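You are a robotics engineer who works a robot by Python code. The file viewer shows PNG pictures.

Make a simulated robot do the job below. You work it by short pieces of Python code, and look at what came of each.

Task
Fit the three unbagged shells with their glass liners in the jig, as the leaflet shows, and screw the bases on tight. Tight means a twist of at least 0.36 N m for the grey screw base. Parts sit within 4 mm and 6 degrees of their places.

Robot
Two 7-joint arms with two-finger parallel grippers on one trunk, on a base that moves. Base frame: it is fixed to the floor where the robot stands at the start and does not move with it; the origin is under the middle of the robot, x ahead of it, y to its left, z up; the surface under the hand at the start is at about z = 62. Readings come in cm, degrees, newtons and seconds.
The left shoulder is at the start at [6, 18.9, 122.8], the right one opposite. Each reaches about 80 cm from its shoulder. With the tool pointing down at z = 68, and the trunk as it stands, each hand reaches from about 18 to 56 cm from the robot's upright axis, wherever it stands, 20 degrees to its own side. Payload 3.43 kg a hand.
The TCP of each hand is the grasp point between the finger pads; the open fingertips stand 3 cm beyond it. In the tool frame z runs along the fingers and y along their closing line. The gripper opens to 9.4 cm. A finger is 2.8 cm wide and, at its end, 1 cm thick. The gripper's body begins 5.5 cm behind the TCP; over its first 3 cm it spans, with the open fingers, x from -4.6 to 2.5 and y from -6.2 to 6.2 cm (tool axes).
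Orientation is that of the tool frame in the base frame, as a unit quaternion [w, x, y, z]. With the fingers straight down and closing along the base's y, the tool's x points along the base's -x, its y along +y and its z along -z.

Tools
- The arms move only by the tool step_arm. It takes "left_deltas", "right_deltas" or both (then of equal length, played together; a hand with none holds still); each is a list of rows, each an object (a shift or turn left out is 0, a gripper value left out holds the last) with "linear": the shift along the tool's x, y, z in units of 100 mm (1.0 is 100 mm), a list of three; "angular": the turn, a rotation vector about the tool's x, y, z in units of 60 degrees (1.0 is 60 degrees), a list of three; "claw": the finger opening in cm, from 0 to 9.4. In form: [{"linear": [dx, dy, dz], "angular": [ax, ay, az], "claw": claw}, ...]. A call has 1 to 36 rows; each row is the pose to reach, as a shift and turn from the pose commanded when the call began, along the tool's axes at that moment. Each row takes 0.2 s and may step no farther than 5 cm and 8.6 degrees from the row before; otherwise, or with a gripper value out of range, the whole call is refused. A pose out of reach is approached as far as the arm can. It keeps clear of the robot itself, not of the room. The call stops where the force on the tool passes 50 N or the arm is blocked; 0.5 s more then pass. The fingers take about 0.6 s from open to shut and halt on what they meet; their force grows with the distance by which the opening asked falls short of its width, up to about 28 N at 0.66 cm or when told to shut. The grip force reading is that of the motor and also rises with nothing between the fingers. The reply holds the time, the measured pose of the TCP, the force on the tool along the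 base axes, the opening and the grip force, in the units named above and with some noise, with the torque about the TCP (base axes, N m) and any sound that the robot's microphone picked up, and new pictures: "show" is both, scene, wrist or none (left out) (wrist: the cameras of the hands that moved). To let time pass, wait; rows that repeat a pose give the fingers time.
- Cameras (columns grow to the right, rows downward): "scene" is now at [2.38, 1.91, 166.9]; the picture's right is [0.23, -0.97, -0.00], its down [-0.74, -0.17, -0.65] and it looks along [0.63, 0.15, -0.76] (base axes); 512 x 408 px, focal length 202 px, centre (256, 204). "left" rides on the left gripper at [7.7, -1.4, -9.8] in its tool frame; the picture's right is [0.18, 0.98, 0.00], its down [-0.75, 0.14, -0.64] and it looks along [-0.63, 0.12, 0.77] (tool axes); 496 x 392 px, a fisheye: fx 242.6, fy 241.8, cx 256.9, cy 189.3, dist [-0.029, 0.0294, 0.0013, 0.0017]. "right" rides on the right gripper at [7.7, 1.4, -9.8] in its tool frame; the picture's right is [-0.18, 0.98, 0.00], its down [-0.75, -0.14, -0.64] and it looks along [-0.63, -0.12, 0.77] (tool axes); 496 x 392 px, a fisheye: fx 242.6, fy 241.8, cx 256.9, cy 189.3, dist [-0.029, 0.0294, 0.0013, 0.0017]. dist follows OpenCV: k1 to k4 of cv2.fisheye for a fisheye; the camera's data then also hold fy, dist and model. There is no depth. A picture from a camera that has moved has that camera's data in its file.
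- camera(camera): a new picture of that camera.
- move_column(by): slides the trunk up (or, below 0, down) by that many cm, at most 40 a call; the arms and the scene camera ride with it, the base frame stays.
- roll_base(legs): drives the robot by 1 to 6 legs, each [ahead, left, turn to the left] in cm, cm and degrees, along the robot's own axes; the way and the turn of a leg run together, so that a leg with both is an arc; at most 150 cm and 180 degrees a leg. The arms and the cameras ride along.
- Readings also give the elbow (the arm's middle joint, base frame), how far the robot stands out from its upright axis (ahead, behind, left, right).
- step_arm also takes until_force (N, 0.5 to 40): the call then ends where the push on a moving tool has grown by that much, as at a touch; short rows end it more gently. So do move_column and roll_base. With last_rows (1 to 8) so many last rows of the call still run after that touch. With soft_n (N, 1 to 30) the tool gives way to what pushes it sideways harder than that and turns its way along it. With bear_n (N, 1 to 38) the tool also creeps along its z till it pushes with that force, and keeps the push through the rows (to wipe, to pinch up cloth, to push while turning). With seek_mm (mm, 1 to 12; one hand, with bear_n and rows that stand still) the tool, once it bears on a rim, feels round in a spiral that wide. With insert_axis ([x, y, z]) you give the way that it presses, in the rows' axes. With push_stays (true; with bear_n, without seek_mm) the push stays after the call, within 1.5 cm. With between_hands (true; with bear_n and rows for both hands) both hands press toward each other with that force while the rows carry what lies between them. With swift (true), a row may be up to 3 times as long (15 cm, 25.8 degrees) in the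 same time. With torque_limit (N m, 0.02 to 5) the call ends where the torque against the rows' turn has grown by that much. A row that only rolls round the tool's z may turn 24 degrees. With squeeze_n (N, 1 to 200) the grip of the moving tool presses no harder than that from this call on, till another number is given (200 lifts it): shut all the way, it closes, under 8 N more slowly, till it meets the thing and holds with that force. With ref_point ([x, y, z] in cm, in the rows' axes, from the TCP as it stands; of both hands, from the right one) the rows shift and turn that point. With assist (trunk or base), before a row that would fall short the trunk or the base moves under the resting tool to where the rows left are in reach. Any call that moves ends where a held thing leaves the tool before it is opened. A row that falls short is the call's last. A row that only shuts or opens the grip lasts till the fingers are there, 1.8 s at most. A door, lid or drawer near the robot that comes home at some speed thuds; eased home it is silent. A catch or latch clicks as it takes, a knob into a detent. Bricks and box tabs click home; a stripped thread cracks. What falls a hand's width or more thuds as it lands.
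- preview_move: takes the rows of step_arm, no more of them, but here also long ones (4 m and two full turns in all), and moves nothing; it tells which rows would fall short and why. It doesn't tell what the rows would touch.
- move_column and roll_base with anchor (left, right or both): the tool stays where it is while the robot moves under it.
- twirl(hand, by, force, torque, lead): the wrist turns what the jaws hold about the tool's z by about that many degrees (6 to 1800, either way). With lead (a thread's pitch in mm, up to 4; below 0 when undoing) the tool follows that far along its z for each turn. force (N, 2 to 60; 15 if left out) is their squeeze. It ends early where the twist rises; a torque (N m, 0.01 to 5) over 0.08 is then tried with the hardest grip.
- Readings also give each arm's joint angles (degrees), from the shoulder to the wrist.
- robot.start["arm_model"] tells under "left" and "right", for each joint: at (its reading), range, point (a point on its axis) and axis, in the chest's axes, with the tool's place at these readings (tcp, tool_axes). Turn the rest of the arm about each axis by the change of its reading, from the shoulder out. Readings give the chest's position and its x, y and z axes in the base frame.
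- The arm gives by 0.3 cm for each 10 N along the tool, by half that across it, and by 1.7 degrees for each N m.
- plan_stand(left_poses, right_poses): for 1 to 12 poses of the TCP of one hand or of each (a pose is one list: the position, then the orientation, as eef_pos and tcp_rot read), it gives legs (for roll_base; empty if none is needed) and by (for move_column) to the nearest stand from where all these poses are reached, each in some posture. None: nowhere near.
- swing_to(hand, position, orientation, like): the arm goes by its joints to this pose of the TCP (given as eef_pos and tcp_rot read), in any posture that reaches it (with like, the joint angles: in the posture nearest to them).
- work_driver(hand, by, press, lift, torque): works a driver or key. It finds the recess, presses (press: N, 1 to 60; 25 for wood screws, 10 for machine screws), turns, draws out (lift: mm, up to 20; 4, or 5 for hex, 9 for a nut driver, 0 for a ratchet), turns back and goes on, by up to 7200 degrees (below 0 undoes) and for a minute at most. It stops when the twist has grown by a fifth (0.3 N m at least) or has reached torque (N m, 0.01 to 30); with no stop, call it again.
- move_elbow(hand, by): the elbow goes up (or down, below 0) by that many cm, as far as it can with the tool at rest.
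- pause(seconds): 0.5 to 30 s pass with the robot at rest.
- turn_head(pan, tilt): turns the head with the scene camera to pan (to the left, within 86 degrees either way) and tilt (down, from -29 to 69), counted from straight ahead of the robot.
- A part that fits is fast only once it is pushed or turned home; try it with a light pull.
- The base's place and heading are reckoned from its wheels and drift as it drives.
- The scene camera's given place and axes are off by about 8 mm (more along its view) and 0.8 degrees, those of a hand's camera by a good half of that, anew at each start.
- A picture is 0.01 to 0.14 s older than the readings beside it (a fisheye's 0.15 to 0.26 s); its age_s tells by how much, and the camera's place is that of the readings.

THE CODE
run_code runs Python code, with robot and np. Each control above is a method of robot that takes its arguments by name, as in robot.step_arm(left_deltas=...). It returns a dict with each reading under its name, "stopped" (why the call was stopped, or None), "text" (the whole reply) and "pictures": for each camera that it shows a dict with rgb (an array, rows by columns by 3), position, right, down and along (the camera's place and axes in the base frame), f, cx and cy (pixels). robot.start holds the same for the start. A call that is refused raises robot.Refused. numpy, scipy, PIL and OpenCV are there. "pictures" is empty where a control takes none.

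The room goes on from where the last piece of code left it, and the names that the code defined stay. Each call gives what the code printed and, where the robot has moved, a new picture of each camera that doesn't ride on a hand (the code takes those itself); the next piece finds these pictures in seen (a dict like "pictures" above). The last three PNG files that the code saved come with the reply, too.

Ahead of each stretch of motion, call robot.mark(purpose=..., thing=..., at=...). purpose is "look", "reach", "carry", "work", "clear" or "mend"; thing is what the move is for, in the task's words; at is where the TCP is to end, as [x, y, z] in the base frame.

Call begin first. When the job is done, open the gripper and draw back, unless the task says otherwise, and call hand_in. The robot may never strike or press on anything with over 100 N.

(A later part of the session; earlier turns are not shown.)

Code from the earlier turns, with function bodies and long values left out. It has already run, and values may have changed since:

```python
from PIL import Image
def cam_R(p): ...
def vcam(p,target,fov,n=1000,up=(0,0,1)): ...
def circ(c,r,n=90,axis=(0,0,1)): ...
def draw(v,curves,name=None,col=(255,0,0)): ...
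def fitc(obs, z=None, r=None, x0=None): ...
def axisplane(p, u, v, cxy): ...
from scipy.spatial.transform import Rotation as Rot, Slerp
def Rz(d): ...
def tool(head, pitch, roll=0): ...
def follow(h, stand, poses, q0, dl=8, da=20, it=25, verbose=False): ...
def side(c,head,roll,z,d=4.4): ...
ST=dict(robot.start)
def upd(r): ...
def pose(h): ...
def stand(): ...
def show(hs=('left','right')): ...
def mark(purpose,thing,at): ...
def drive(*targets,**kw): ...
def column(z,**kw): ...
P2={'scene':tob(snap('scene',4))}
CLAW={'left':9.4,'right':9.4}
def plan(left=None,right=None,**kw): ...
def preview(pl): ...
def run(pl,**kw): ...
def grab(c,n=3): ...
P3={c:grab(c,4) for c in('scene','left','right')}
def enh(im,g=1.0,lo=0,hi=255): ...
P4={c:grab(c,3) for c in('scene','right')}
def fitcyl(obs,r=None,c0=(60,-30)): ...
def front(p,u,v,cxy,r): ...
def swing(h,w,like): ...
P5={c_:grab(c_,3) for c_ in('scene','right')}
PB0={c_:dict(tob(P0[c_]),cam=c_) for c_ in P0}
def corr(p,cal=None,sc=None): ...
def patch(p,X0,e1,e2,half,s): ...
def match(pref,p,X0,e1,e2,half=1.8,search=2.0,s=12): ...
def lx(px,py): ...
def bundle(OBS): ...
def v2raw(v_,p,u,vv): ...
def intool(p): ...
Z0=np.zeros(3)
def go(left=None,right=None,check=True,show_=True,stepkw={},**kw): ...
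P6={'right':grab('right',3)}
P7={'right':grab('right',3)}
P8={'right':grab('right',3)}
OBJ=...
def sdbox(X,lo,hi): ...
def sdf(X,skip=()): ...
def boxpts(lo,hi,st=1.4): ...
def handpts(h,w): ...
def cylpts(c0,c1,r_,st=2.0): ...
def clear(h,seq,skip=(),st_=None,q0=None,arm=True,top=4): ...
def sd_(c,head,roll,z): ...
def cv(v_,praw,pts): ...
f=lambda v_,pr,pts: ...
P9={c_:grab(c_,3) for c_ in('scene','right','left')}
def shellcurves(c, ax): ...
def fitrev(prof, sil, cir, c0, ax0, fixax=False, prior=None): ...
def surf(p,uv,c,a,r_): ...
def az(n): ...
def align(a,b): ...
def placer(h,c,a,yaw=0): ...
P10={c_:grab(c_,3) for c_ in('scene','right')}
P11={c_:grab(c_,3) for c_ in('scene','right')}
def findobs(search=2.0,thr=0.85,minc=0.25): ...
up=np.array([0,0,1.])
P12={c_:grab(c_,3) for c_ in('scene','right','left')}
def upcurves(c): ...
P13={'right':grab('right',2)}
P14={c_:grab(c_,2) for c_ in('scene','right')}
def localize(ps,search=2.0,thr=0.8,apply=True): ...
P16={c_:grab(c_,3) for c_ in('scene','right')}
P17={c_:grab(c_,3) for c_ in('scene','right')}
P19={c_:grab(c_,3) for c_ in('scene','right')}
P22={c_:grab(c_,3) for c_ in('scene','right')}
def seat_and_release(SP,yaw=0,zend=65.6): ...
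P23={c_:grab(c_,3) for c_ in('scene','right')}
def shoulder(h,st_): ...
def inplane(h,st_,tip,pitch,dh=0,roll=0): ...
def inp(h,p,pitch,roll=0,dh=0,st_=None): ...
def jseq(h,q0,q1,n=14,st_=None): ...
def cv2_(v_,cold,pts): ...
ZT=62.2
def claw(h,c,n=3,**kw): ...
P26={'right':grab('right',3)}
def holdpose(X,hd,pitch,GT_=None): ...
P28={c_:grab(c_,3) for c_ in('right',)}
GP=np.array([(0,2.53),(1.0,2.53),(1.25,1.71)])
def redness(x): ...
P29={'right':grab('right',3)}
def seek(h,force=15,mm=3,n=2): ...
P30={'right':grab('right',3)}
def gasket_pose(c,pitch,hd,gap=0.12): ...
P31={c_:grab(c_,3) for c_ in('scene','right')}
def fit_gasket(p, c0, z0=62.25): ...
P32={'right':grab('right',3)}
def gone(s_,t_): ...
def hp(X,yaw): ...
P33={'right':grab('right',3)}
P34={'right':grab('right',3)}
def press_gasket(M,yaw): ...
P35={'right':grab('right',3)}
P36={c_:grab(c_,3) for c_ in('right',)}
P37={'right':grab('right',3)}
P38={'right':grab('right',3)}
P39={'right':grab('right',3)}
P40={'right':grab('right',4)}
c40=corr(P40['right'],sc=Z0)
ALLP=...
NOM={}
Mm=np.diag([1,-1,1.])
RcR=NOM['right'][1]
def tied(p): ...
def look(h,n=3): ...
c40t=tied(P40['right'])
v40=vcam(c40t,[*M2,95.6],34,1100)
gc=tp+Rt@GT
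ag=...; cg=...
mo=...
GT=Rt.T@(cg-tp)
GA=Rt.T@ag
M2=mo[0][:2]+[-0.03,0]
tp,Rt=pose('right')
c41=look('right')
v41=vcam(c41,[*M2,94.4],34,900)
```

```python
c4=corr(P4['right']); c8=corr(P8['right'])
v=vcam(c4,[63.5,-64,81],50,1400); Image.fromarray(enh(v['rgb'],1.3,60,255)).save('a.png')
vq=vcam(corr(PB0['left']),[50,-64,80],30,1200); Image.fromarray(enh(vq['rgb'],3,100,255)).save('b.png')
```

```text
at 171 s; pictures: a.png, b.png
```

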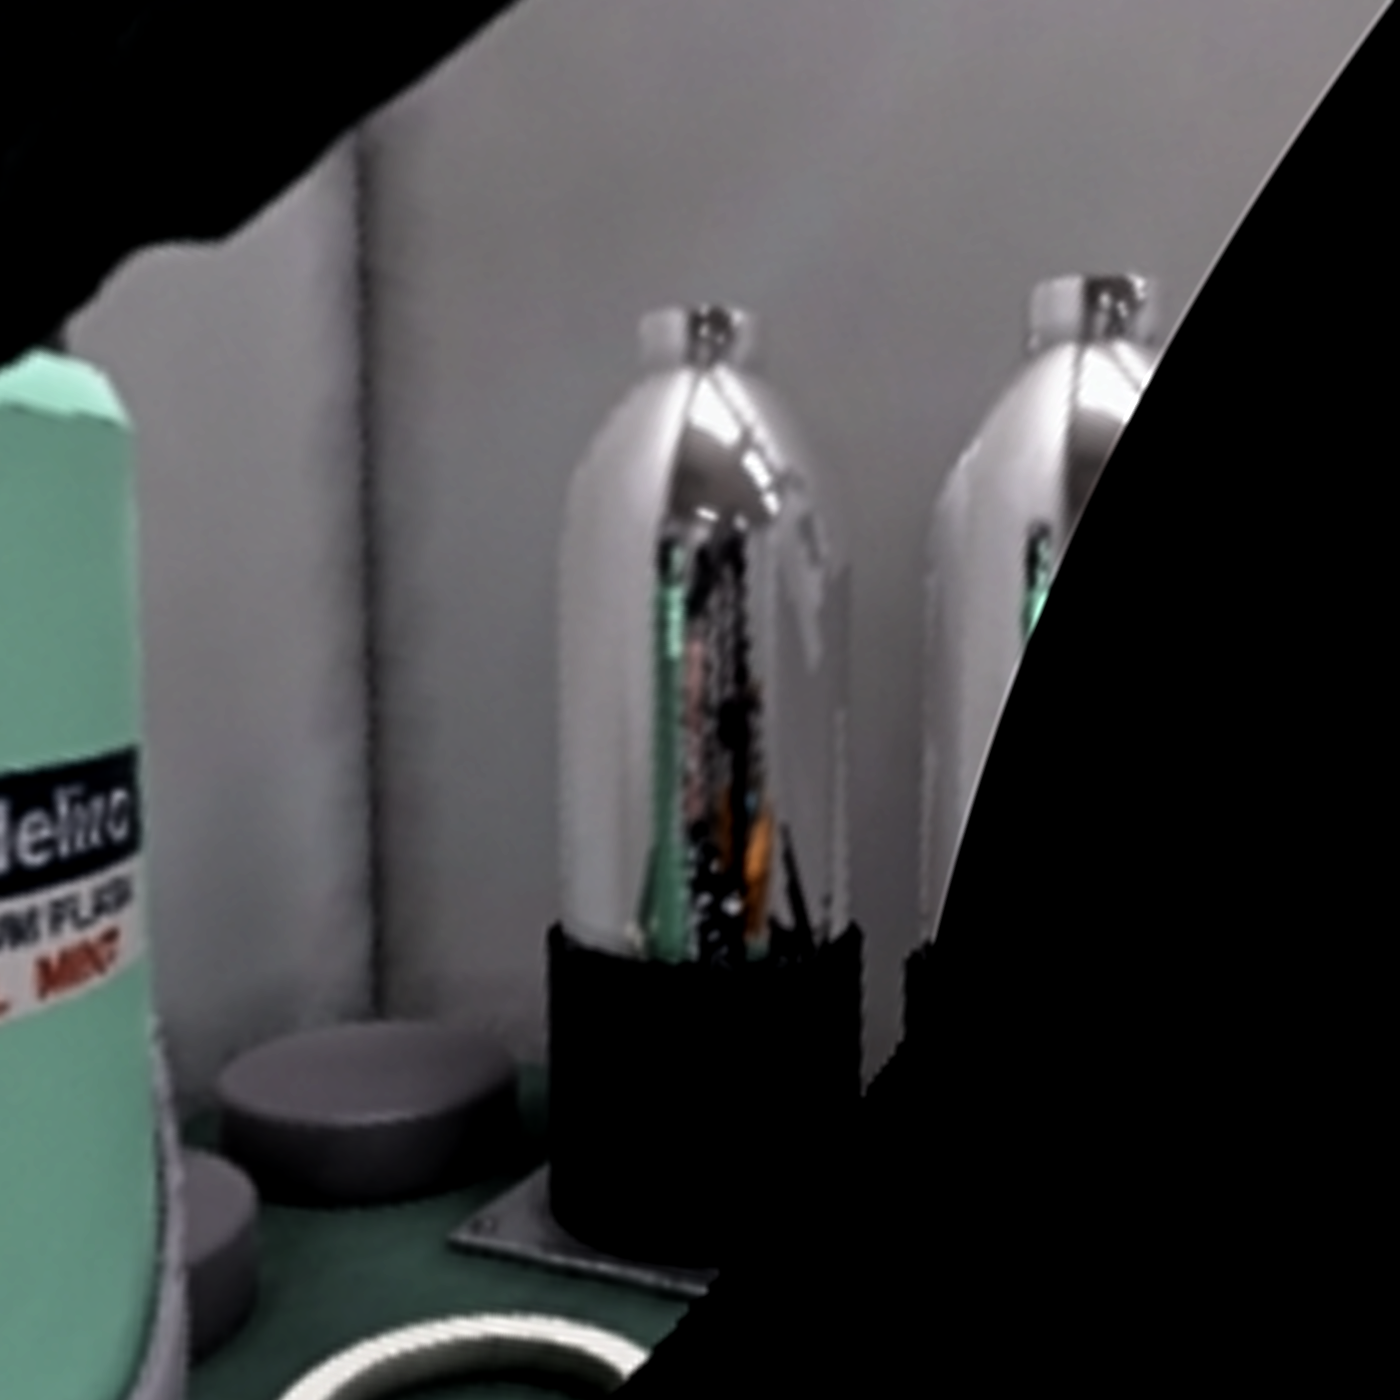

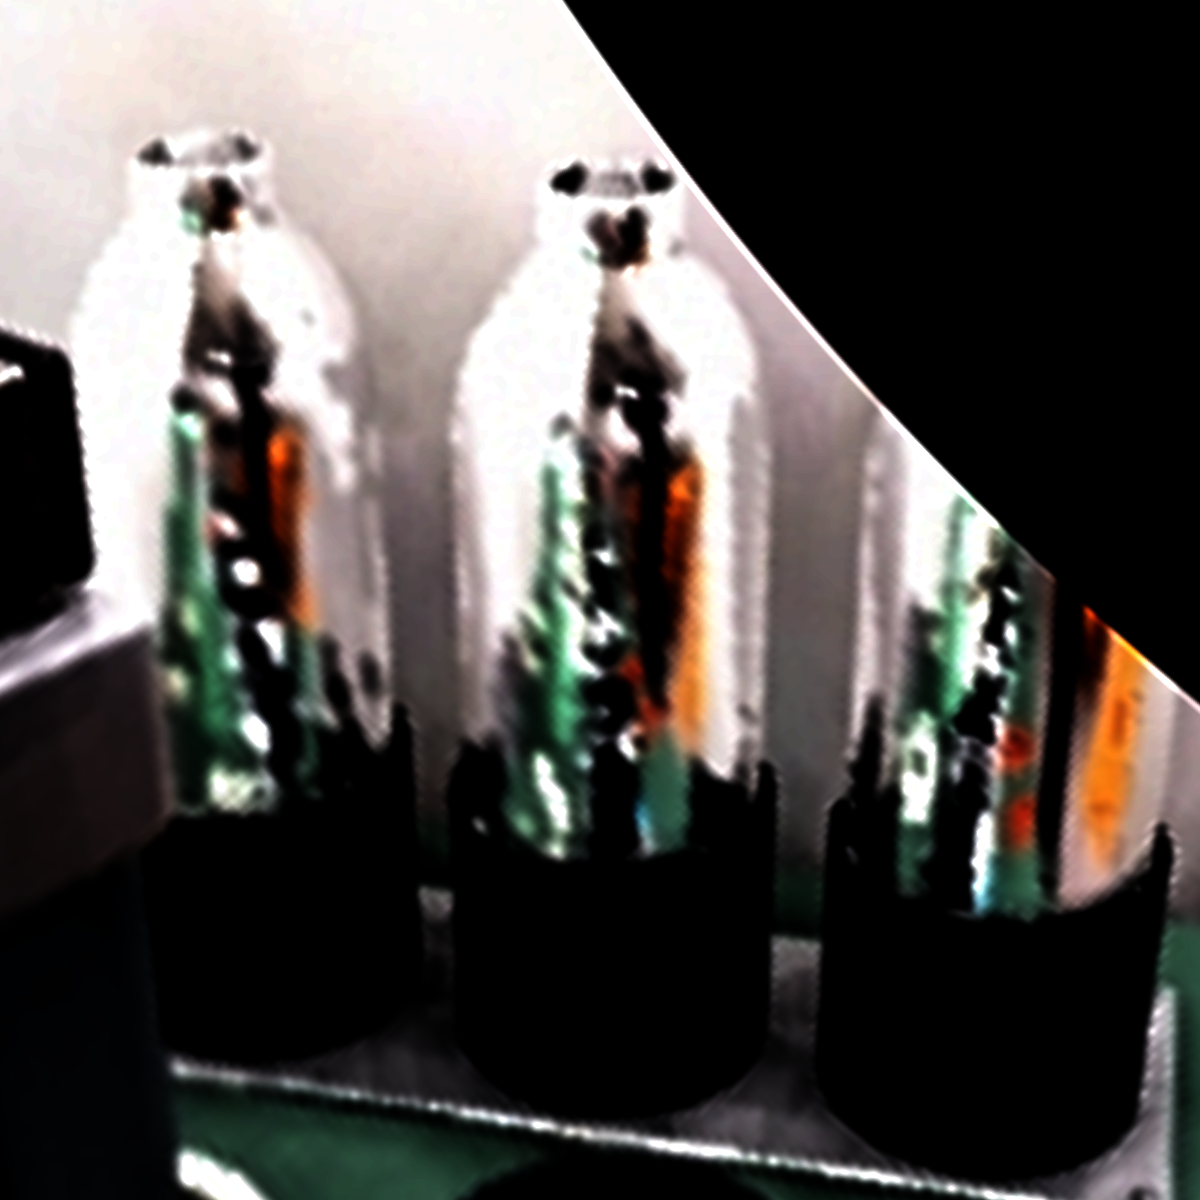

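```python
c=(63.55,-64.2)
for a,b in [((641,320),(754,320)),((641,368),(754,368)),((610,420),(795,420)),((572,480),(832,480)),((558,580),(849,580)),((558,750),(847,750)),((560,900),(847,900)),((548,940),(862,940)),((551,1080),(863,1080))]:
    x,y=axisplane(v,*a,c),axisplane(v,*b,c); print('r',round((y[0]-x[0])/2,2),'off',round((y[0]+x[0])/2,2),'z',x[1])
print(front(v,705,962,np.array(c),5.62),front(v,700,305,np.array(c),2.2))
c=(50.15,-64.3)
for a,b in [((449,450),(773,450)),((455,700),(767,700)),((449,800),(778,800))]:
    x,y=axisplane(vq,*a,c),axisplane(vq,*b,c); print('r',round((y[0]-x[0])/2,2),'off',round((y[0]+x[0])/2,2),'z',x[1])
```

```text
r 1.99 off -0.11 z 94.42
r 2.0 off -0.11 z 92.75
r 3.28 off 0.07 z 90.93
r 4.62 off 0.04 z 88.81
r 5.19 off 0.1 z 85.29
r 5.21 off 0.06 z 79.21
r 5.21 off 0.1 z 73.74
r 5.71 off 0.16 z 72.29
r 5.72 off 0.23 z 67.08
(np.float64(72.82), np.float64(116.6)) (np.float64(94.58), np.float64(114.6))
r 5.28 off 0.44 z 85.49
r 5.38 off 0.47 z 76.12
r 5.8 off 0.56 z 72.08
at 171 s; pictures: none, as the robot has not moved
```

```python
LIN={1:np.array([36.5,-64.35]),2:np.array([50.15,-64.25]),3:np.array([63.6,-63.95])}
for i in LIN:
    OBJ['liner%d'%i]=(*LIN[i],5.25,ZT,95.0); OBJ['rack%d'%i]=([36.3,50.0,63.6][i-1],-64.1,5.75,ZT,72.7)
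def q_(h,st_,w,q0): 
    r_=follow(h,st_,[w],q0,it=10)[0]; return '%s e%.1f'%(r_[0].round().astype(int),r_[1]+r_[2])
for st_,i in [((-30,-32,0,100),1),((-30,-28,0,104),1),((-26,-26,0,100),1),((-16,-28,0,104),2),((-3,-28,0,104),3)]:
    print(st_,i,q_('right',st_,side(LIN[i],6,180,78.3,d=5),[20,50,45,60,-35,-70,-165]),q_('right',st_,side(LIN[i],6,180,78.3,d=14),[20,50,45,60,-35,-70,-165]),q_('right',st_,side(LIN[i],6,180,92,d=5),[20,50,45,60,-35,-70,-165]))
SH={'M':np.array([44.2,-13.45]),'P':np.array([44.35,-28.3]),'B':np.array([44.4,-43.2])}
for st_,k_ in [((-5,-22,0,130),'M'),((-5,-28,0,130),'M'),((-5,-28,0,130),'P'),((-5,-36,0,130),'P'),((-5,-40,0,130),'B'),((-3,-38,-15,130),'B')]:
    print(st_,k_,'R',q_('right',st_,side(SH[k_],12,0,100.5,d=5),[0,50,55,70,0,-90,0]),q_('right',st_,side(SH[k_],12,0,117,d=5),[0,50,55,70,0,-90,0]),'L',q_('left',st_,inplane('left',st_,[*SH[k_],119],75),[0,30,20,90,0,30,0]),q_('left',st_,inplane('left',st_,[*SH[k_],99],75),[0,30,20,90,0,30,0]))
```

```text
(-30, -32, 0, 100) 1 [  25   47   66   45  -33  -70 -168] e0.0 [  33   34   77   56  -40  -81 -172] e0.5 [  25   21   62   66  -35  -64 -163] e0.0
(-30, -28, 0, 104) 1 [  30   60   59   36  -39  -70 -165] e0.0 [  39   48   73   45  -46  -80 -170] e0.0 [  30   30   65   54  -40  -65 -160] e0.0
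(-26, -26, 0, 100) 1 [  35   45   68   43  -44  -73 -164] e0.0 [  46   36   76   56  -53  -82 -170] e0.0 [  35   20   64   66  -46  -67 -159] e0.0
(-16, -28, 0, 104) 2 [  30   59   60   36  -39  -70 -165] e0.0 [  39   47   74   45  -46  -80 -170] e0.0 [  30   29   65   55  -40  -65 -160] e0.0
(-3, -28, 0, 104) 3 [  29   60   59   36  -38  -70 -165] e0.0 [  38   48   73   45  -45  -80 -170] e0.0 [  29   30   65   54  -40  -65 -160] e0.0
(-5, -22, 0, 130) M R [-50  58  61  61  38 -91   0] e0.0 [-50  26  54  96  38 -86  -3] e0.0 L [-13  21   8 104   0  33   0] e0.0 [-13  40  26  95   0   5   0] e0.0
(-5, -28, 0, 130) M R [-57  63  54  55  45 -85  -5] e0.0 [-57  31  50  87  46 -81  -9] e0.0 L [ -6  19   8 106   0  32   0] e0.0 [-6 38 27 96  0  3  0] e0.0
(-5, -28, 0, 130) P R [ -36   54   69   67   24 -100    4] e0.0 [-36  20  61 104  24 -94   2] e0.0 L [-24  25   8  96   0  36   0] e0.0 [-24  44  22  89   0  10   0] e0.0
(-5, -36, 0, 130) P R [-49  58  62  62  37 -91   1] e0.0 [-49  25  54  97  37 -87  -2] e0.0 L [-14  21   8 103   0  33   0] e0.0 [-14  40  25  94   0   6   0] e0.0
(-5, -40, 0, 130) B R [ -29   54   71   68   18 -102    4] e0.0 [-29  18  63 106  17 -97   2] e0.0 L [-27  27   8  93   0  38   0] e0.0 [-27  46  21  86   0  12   0] e0.0
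(-3, -38, -15, 130) B R [-38  54  69  66  11 -99   2] e0.0 [-38  20  60 103  11 -93   1] e0.0 L [-16  18   9 108   0  31   0] e0.0 [-16  37  27  98   1   2  -1] e0.0
at 171 s; pictures: none, as the robot has not moved
```

```python
tp,Rt=pose('right')
mark('clear','orange gasket',tp+[-8,3,6])
CLAW['right']=7.0
pl=plan(right=[(tp+[-0.5,0,4.5],Rt,8.5),(tp+[-9,5,6.5],Rz(4)@Rt,9.4)]); pl['right']=[(tp,Rt,7.0)]*2+pl['right']
run(pl); show(['right'])
mark('reach','glass liner',side(LIN[1],6,180,78.3,d=5)[0])
drive((-31,-27,0)); column(102)
P42={'scene':grab('scene',3)}; localize([P42['scene']]); show()
tgt=side(LIN[1],6,180,79.5,d=15)
qt=follow('right',stand(),[tgt],[35,45,70,45,-45,-78,-168],it=10)[0][0]; print(qt.round())
sq=jseq('right',ST['right_joint angles'],qt); clear('right',sq,arm=False); print([s_[0].round() for s_ in sq[::2]])
```

```text
t 173.2 stopped: None stand [ -3.62 -38.49   0.75 117.92]
  right [ 39.94 -59.13 103.28] [-2.9, 76.0, 0.2] w 9.34 g 0.0 F [0.6 0.2 0.6] T [-0.02  0.01  0.01] q [  3  10  28 110   0  18   1]
  > right joints allow a turn about the tool's z of: [170.0, -170.0]
shift [-0.02  0.23  0.22] n [11] med px 0.08 sd [0.07 0.22 0.2 ]
t 178.1 stopped: None stand [-31.02 -26.81  -0.16 102.17]
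  left [-8.36 10.84 93.12] [45.0, 89.7, 0.0] w 9.41 g 0.0 F [ 0.4  0.8 -0.3] T [0.01 0.02 0.01] q [ 49 -14  34 119   0  42  -4]
  right [ 12.3  -48.06  87.4 ] [-4.2, 76.1, 0.0] w 9.34 g 0.0 F [-1.1  0.   0.5] T [ 0.    0.   -0.01] q [  4  10  27 110   0  18   1]
[  40.   41.   74.   48.  -48.  -78. -167.]
right clearance [(-0.6, 'hand', 'liner1', 7), (4.2, 'hand', 'rack1', 9), (4.3, 'hand', 'wallR', 9), (5.6, 'wrist', 'wallR', 13)]
[array([ 12., -48.,  87.]), array([ 18., -53.,  85.]), array([ 23., -57.,  83.]), array([ 25., -61.,  82.]), array([ 27., -64.,  81.]), array([ 26., -65.,  80.]), array([ 23., -66.,  80.])]
at 178 s; pictures: scene
```

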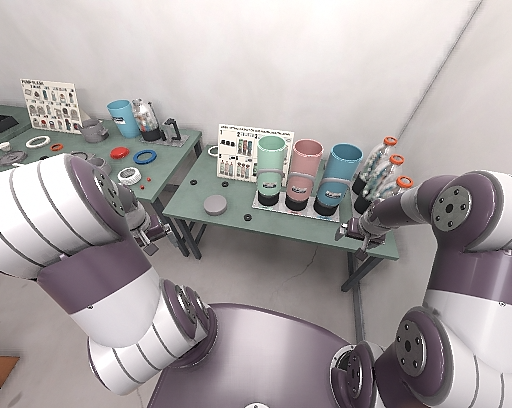

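```python
tgt=(np.array([15,-58,83.]),tool(2,8,-140))
qt=follow('right',stand(),[tgt],[30,35,65,65,-35,-75,-140],it=10)[0][0]; print(qt.round())
sq=jseq('right',ST['right_joint angles'],qt); clear('right',sq,arm=False); print([s_[0].round() for s_ in sq[::2]])
swing('right',tgt,qt); show(['right'])
W=[side(LIN[1],6,180,78.5,d=11.5)]
pl=plan(right=W); clear('right',pl['right'])
go(right=W)
c43=look('right'); s43=corr(grab('scene',3),sc=Z0)
def lincurves(c,z0=0): return [circ([*c,z_+z0],5.22) for z_ in(73,78.3,85.5)]
v43=vcam(c43,[*LIN[1],78],80,1300); draw(v43,lincurves(LIN[1])+[circ([36.3,-64.1,72.6],5.72)],'a.png');
```

```text
[  33.   24.   67.   93.  -35.  -85. -142.]
right clearance [(7.9, 'hand', 'liner1', 7), (10.1, 'hand', 'wallR', 10), (12.5, 'hand', 'rack1', 10), (13.7, 'hand', 'table', 9)]
[array([ 12., -48.,  87.]), array([ 15., -52.,  85.]), array([ 17., -54.,  83.]), array([ 18., -56.,  82.]), array([ 19., -57.,  82.]), array([ 18., -58.,  82.]), array([ 16., -58.,  82.])]
t 181.3 stopped: None stand [-30.89 -26.85  -0.16 102.4 ]
  right [ 15.07 -57.96  83.01] [2.1, 8.3, -140.1] w 9.34 g 0.1 F [-0.4 -0.4 -0.1] T [0.02 0.01 0.  ] q [  33   23   68   92  -35  -85 -142]
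right clearance [(4.4, 'hand', 'liner1', 8), (5.3, 'arm', 'wallR', 8), (5.7, 'hand', 'rack1', 8), (5.9, 'hand', 'wallR', 8)]
   ik err 0.0 min margin 5 min|J6| 76 end q [  36   49   65   47  -44  -76 -167]
t 184.1 stopped: None stand [-30.86 -26.87  -0.16 102.4 ]
  right [ 25.05 -65.7   78.49] [5.8, -0.2, 180.0] w 9.34 g 0.0 F [ 0.7  0.2 -0.5] T [-0.02 -0.01 -0.01] q [  36   52   58   55  -44  -79 -169]
  > right joints allow a turn about the tool's z of: [340.0, 0.0]
at 184 s; pictures: scene, a.png
```

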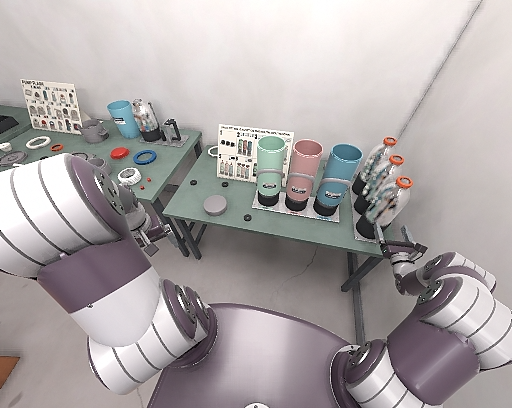

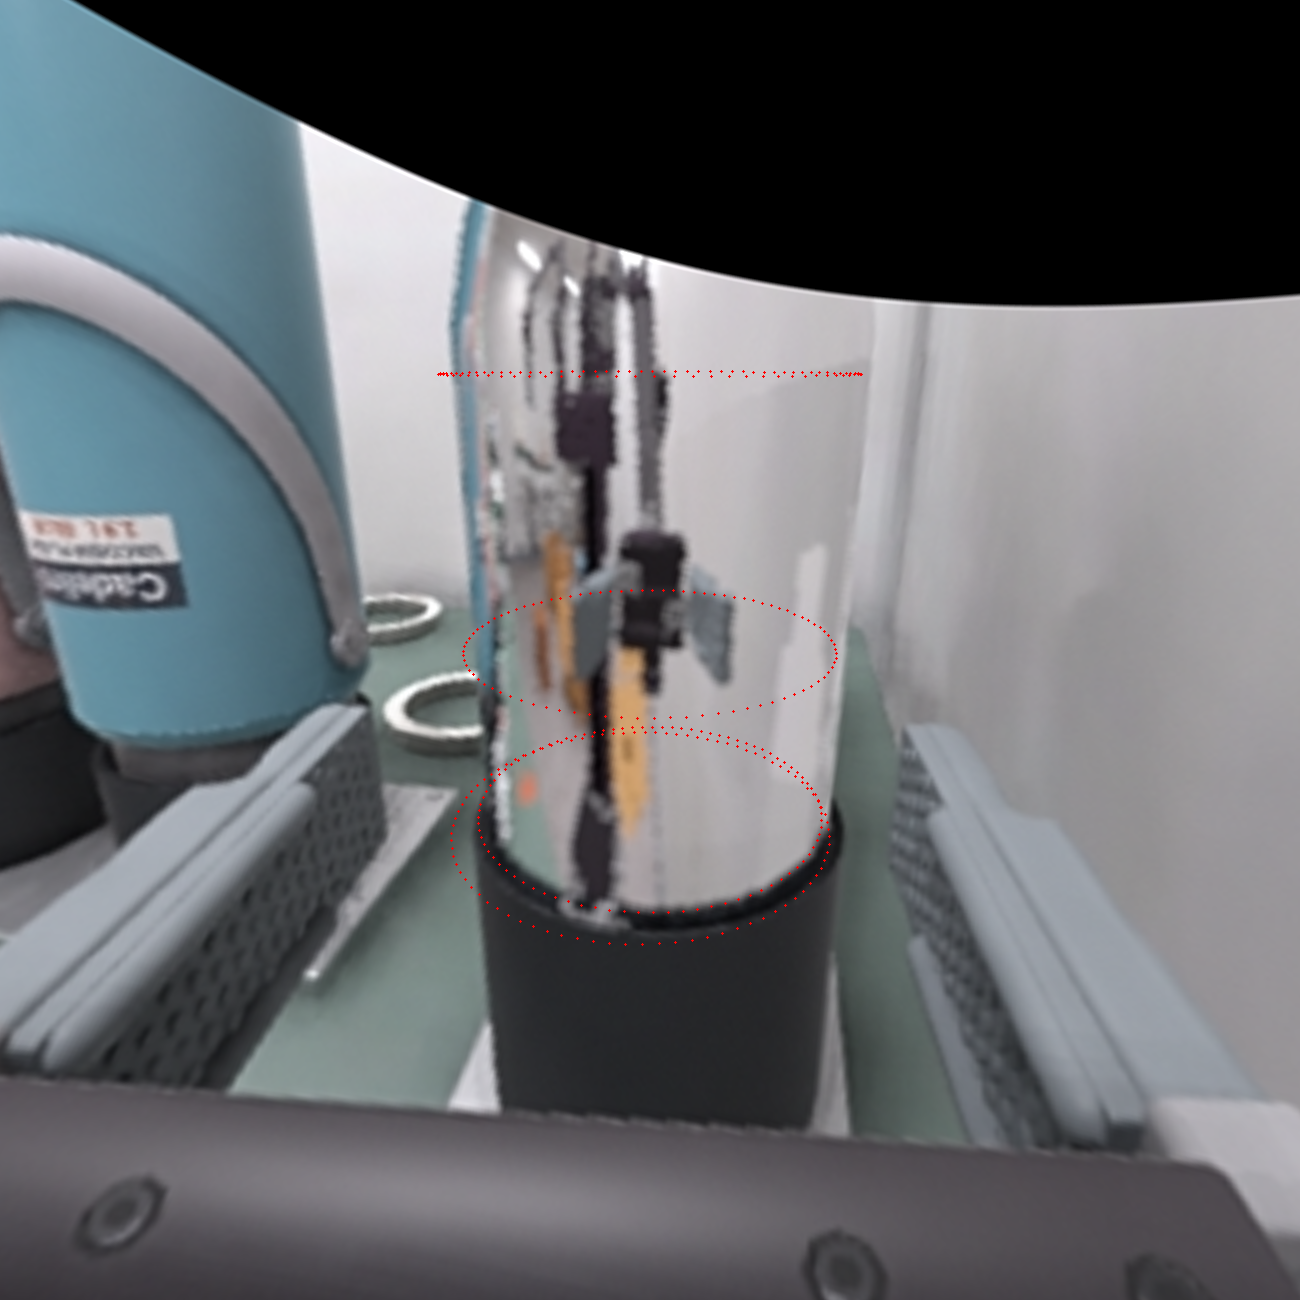

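```python
cl,e=fitcyl([(v43,[(452,360),(471,600),(486,790),(873,360),(848,620),(833,790)])],r=5.22,c0=LIN[1]); print(cl,e)
print(fitc([(v43,[(477,830),(510,895),(580,928),(660,938),(740,925),(810,890),(843,830)])],z=72.6))
LIN[1]=cl
w=side(cl,6,180,78.4,d=4.6)
r=go(right=[side(cl,6,180,78.4,d=6.2),w],vl=[2.0,0.3],win=1,stepkw=dict(until_force=2.5))
tp,Rt=pose('right'); print('axis in tool',Rt.T@(np.r_[cl,tp[2]]-tp))
c44=look('right'); v44=vcam(c44,[*cl,78],90,1200); draw(v44,lincurves(cl),'a.png');
```

```text
[ 36.74 -64.61] [-0.02 -0.    0.02  0.   -0.01  0.01]
(array([ 36.48, -64.62,  72.6 ,   5.56]), np.float64(0.049))
t 188.0 stopped: stopped in row 10 (right hand): the force on the tool changed by as much as was asked; the commanded pose now lies on the row's line, as far along as the tool got stand [-30.85 -26.86  -0.16 102.4 ]
  right [ 31.68 -64.94  78.46] [5.9, -0.3, -180.0] w 9.36 g 0.9 F [-1.3  0.7  0.6] T [0.04 0.01 0.03] q [  30   61   49   46  -39  -70 -165]
  > right joints allow a turn about the tool's z of: [340.0, -10.0] / stopped in row 10 (right hand): the force on the tool changed by as much as was asked; the commanded pose now lies on the row's line, as far along as the tool got
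axis in tool [-0.02254784  0.18722235  5.06650458]
at 188 s; pictures: scene, a.png
```

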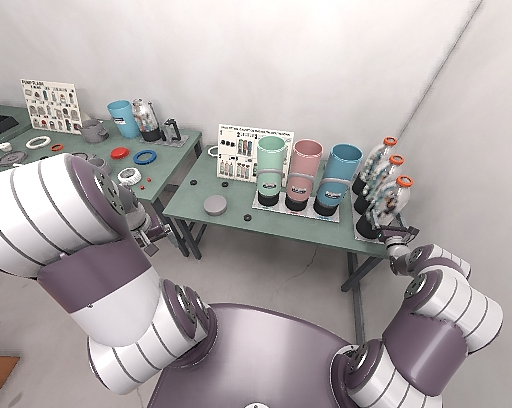

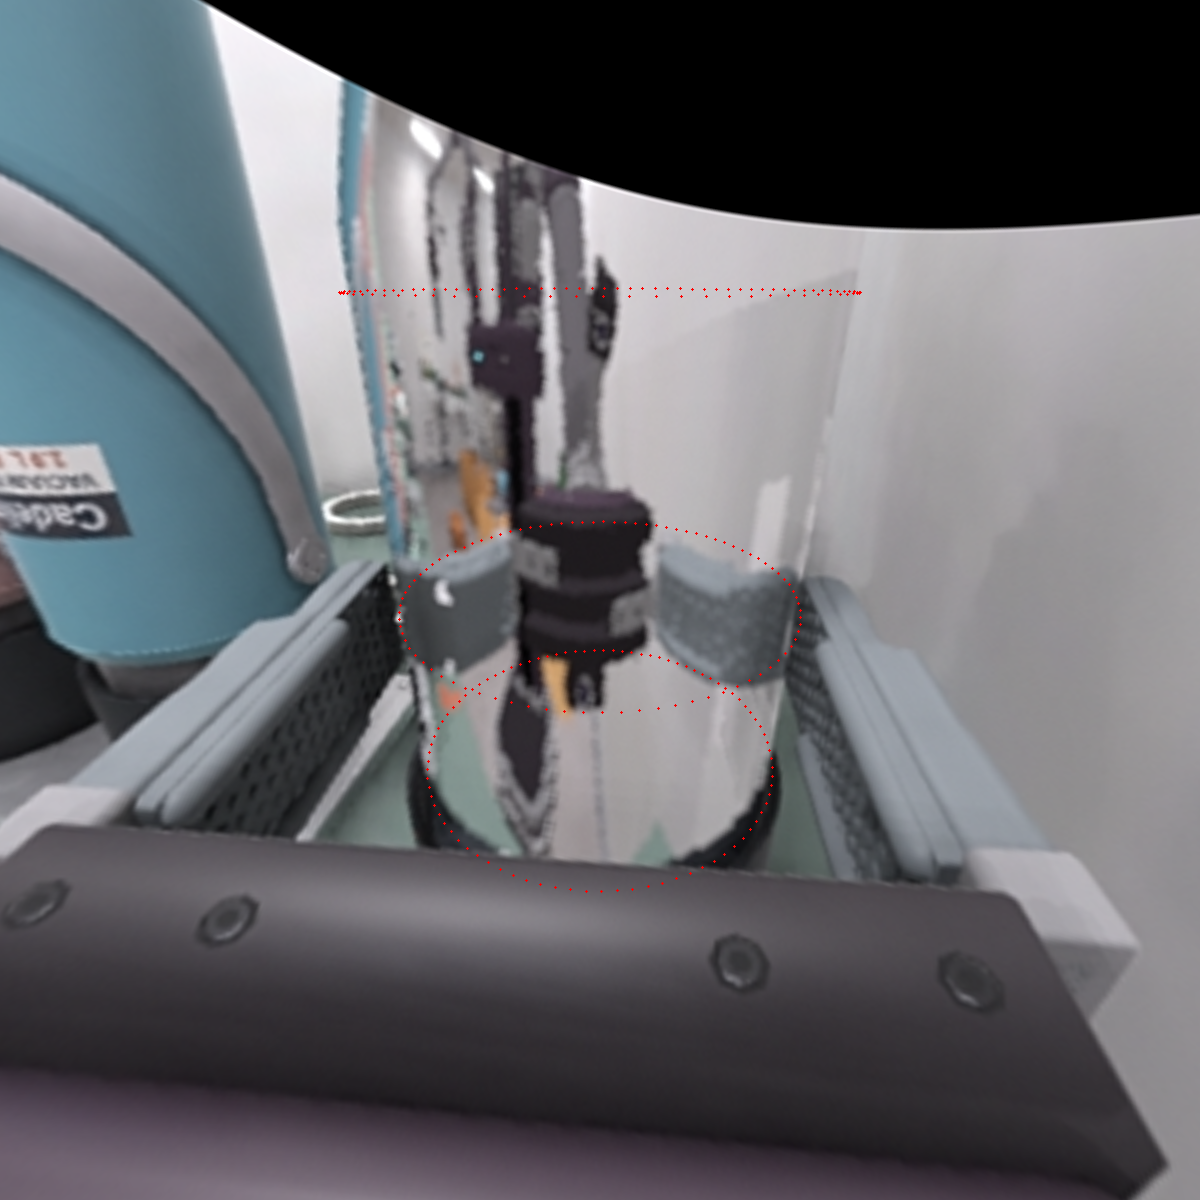

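```python
claw('right',7.5,n=2)
P45=look('right')
tp,Rt=pose('right')
mark('carry','glass liner',side(SH['M'],12,0,101,d=5)[0])
pl=plan(right=[(tp+[0,0,1.5],Rt)],vl=0.8,win=2); pl['right']+=[pl['right'][-1]]*6
run(pl); show(['right'])
P46=look('right')
a=np.asarray(P45['rgb']);b=np.asarray(P46['rgb'])
Image.fromarray(np.vstack([a[:260],b[:260]])).resize((1240,1300)).save('a.png')
```

```text
t 188.7 stopped: None stand [-30.91 -26.87  -0.18 102.4 ]
  right [ 31.58 -65.05  78.36] [6.2, -0.1, -179.9] w 9.11 g 28.0 F [-4.2 -0.2  0.6] T [ 0.02 -0.01  0.08] q [  30   61   49   46  -40  -71 -164]
  > right joints allow a turn about the tool's z of: [340.0, -10.0]
t 190.7 stopped: None stand [-31.1  -26.88  -0.17 102.31]
  right [ 31.07 -65.05  79.85] [6.3, 0.4, -179.7] w 8.38 g 24.8 F [-10.7  -1.4  -1.1] T [-0.01  0.22  0.21] q [  31   57   50   48  -40  -70 -164]
  > right joints allow a turn about the tool's z of: [340.0, -10.0]
at 191 s; pictures: scene, a.png
```

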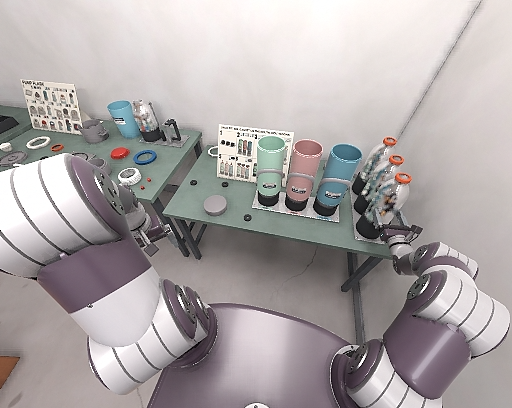

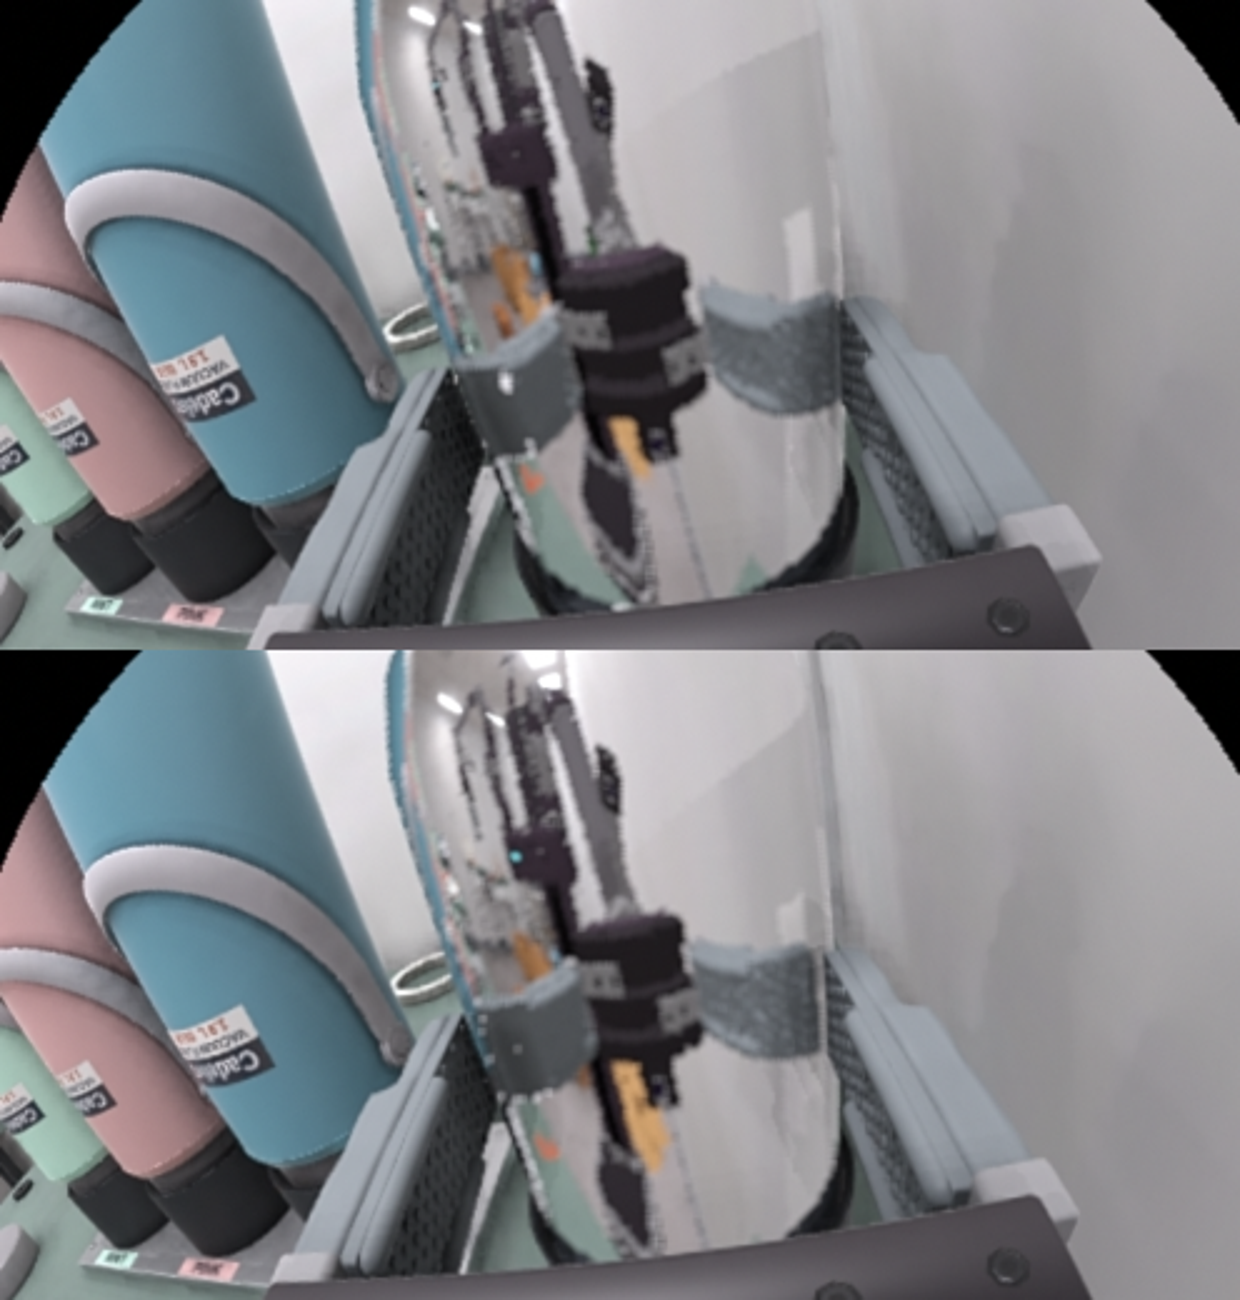

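```python
tp,Rt=pose('right')
mark('mend','glass liner',side(LIN[1],6,180,93.8,d=1.6)[0])
CLAW['right']=9.4
W=[side(LIN[1],6,180,82,d=7.2)+(9.4,),side(LIN[1],6,180,91,d=7.5)+(9.0,),side(LIN[1],6,180,93.9,d=6.5)+(7.0,)]
pl=plan(right=W,vl=3); pl['right']=[(tp-Rt[:,2]*0.3,Rt,9.4),(tp-Rt[:,2]*0.9,Rt,9.4)]+[(a-Rt[:,2]*max(0,0.9-0.45*i),b,c_) for i,(a,b,c_) in enumerate(pl['right'])]
pv=preview(pl); run(pl); show(['right'])
c47=look('right'); v47=vcam(c47,[*LIN[1],94],40,1000)
def gcurves(c,z=93.65): return [circ([*c,z],2.55),circ([*c,z+1.2],1.7)]
draw(v47,gcurves(LIN[1]),'a.png'); print(fit_gasket(c47,LIN[1],z0=93.65))
```

```text
10 rows: every row is in reach
t 193.1 stopped: None stand [-30.94 -26.86  -0.17 102.32]
  right [ 30.73 -65.18  94.02] [5.8, -0.4, 179.9] w 7.02 g 0.0 F [ 0.1 -0.4  0.4] T [ 0.01  0.01 -0.03] q [  31   29   54   65  -42  -65 -159]
  > right joints allow a turn about the tool's z of: [330.0, -10.0]
gasket [ 37.22 -64.34   0.23] rms px 4.0
[ 37.21807578 -64.33633567]
at 193 s; pictures: scene, a.png
```

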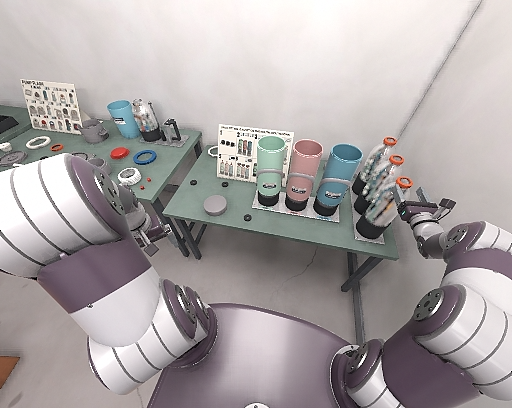

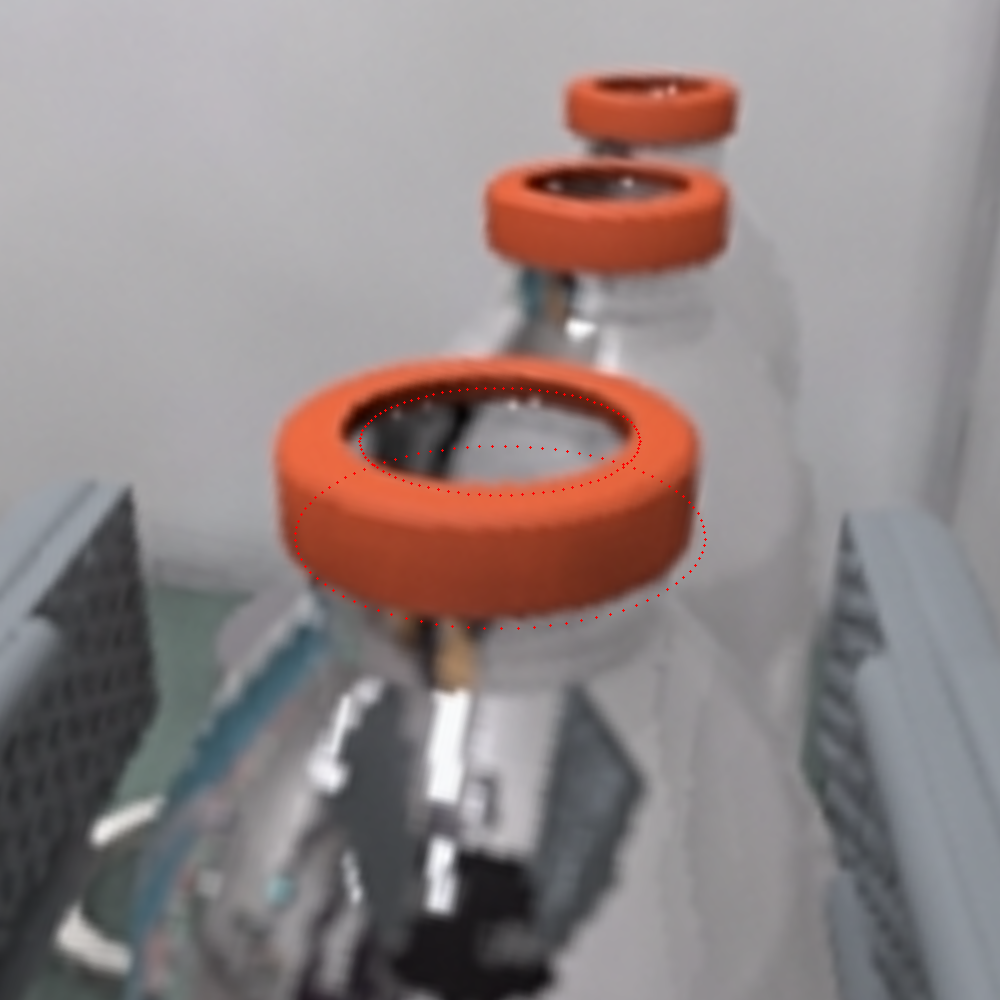

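```python
cg,ag=fitrev(GP,[],[(v47,1.2,1.7,[(340,430),(400,385),(487,374),(575,385),(632,430),(575,472),(487,485),(400,472)]),(v47,0.0,2.55,[(290,555),(370,605),(487,622),(610,602),(690,545)]),(v47,0.95,2.55,[(276,460),(699,460)])],np.r_[LIN[1],93.7],up,prior=0.05,fixax=True)
w=side(cg[:2],6,180,cg[2]+0.3,d=1.6)
mark('reach','glass liner',w[0])
pl=plan(right=[w+(6.4,)],vl=2.0,win=2); pl['right']+=[(w[0],w[1],6.4)]+[(w[0],w[1],3.5)]*3
run(pl); show(['right'])
F0=np.array(upd(robot.pause(seconds=0.6))['right_wrist_force']); show(['right'])
P48=look('right')
tp,Rt=pose('right')
mark('carry','glass liner',tp+[0,0,12])
pl=plan(right=[(tp+[0,0,1.0],Rt)],vl=0.5,win=2); pl['right']+=[pl['right'][-1]]*5
run(pl); show(['right'])
P49=look('right')
a=np.asarray(P48['rgb']);b=np.asarray(P49['rgb'])
Image.fromarray(np.vstack([a[60:260,120:400],b[60:260,120:400]])).resize((980,1400),Image.LANCZOS).save('a.png')
```

```text
fit [ 36.46 -64.51  93.92] [0. 0. 1.] tilt 0.0 res [-0.04 -0.02 -0.02 -0.02 -0.02 -0.01 -0.02  0.    0.03 -0.01 -0.03 -0.01
  0.02  0.04  0.02]
t 195.4 stopped: None stand [-30.9  -26.88  -0.16 102.31]
  right [ 34.86 -64.75  94.16] [5.9, -0.2, 179.9] w 4.97 g 28.1 F [-0.2  0.1  0.8] T [-0.09 -0.04  0.01] q [  28   36   48   58  -41  -60 -156]
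  > right joints allow a turn about the tool's z of: [330.0, -20.0]
t 196.0 stopped: None stand [-30.89 -26.88  -0.16 102.32]
  right [ 34.86 -64.76  94.16] [6.0, -0.1, 179.9] w 4.97 g 27.8 F [ 0.8  0.1 -0.3] T [-0.08  0.02 -0.02] q [  28   36   48   58  -41  -60 -156]
t 197.9 stopped: None stand [-30.92 -26.85  -0.16 102.32]
  right [ 34.94 -64.71  95.32] [6.2, -0.2, -180.0] w 4.97 g 28.2 F [ 0.7  0.2 -0.3] T [-0.01  0.03  0.  ] q [  28   34   48   58  -41  -59 -156]
  > right joints allow a turn about the tool's z of: [330.0, -20.0] / heard: pop
at 198 s; pictures: scene, a.png
```

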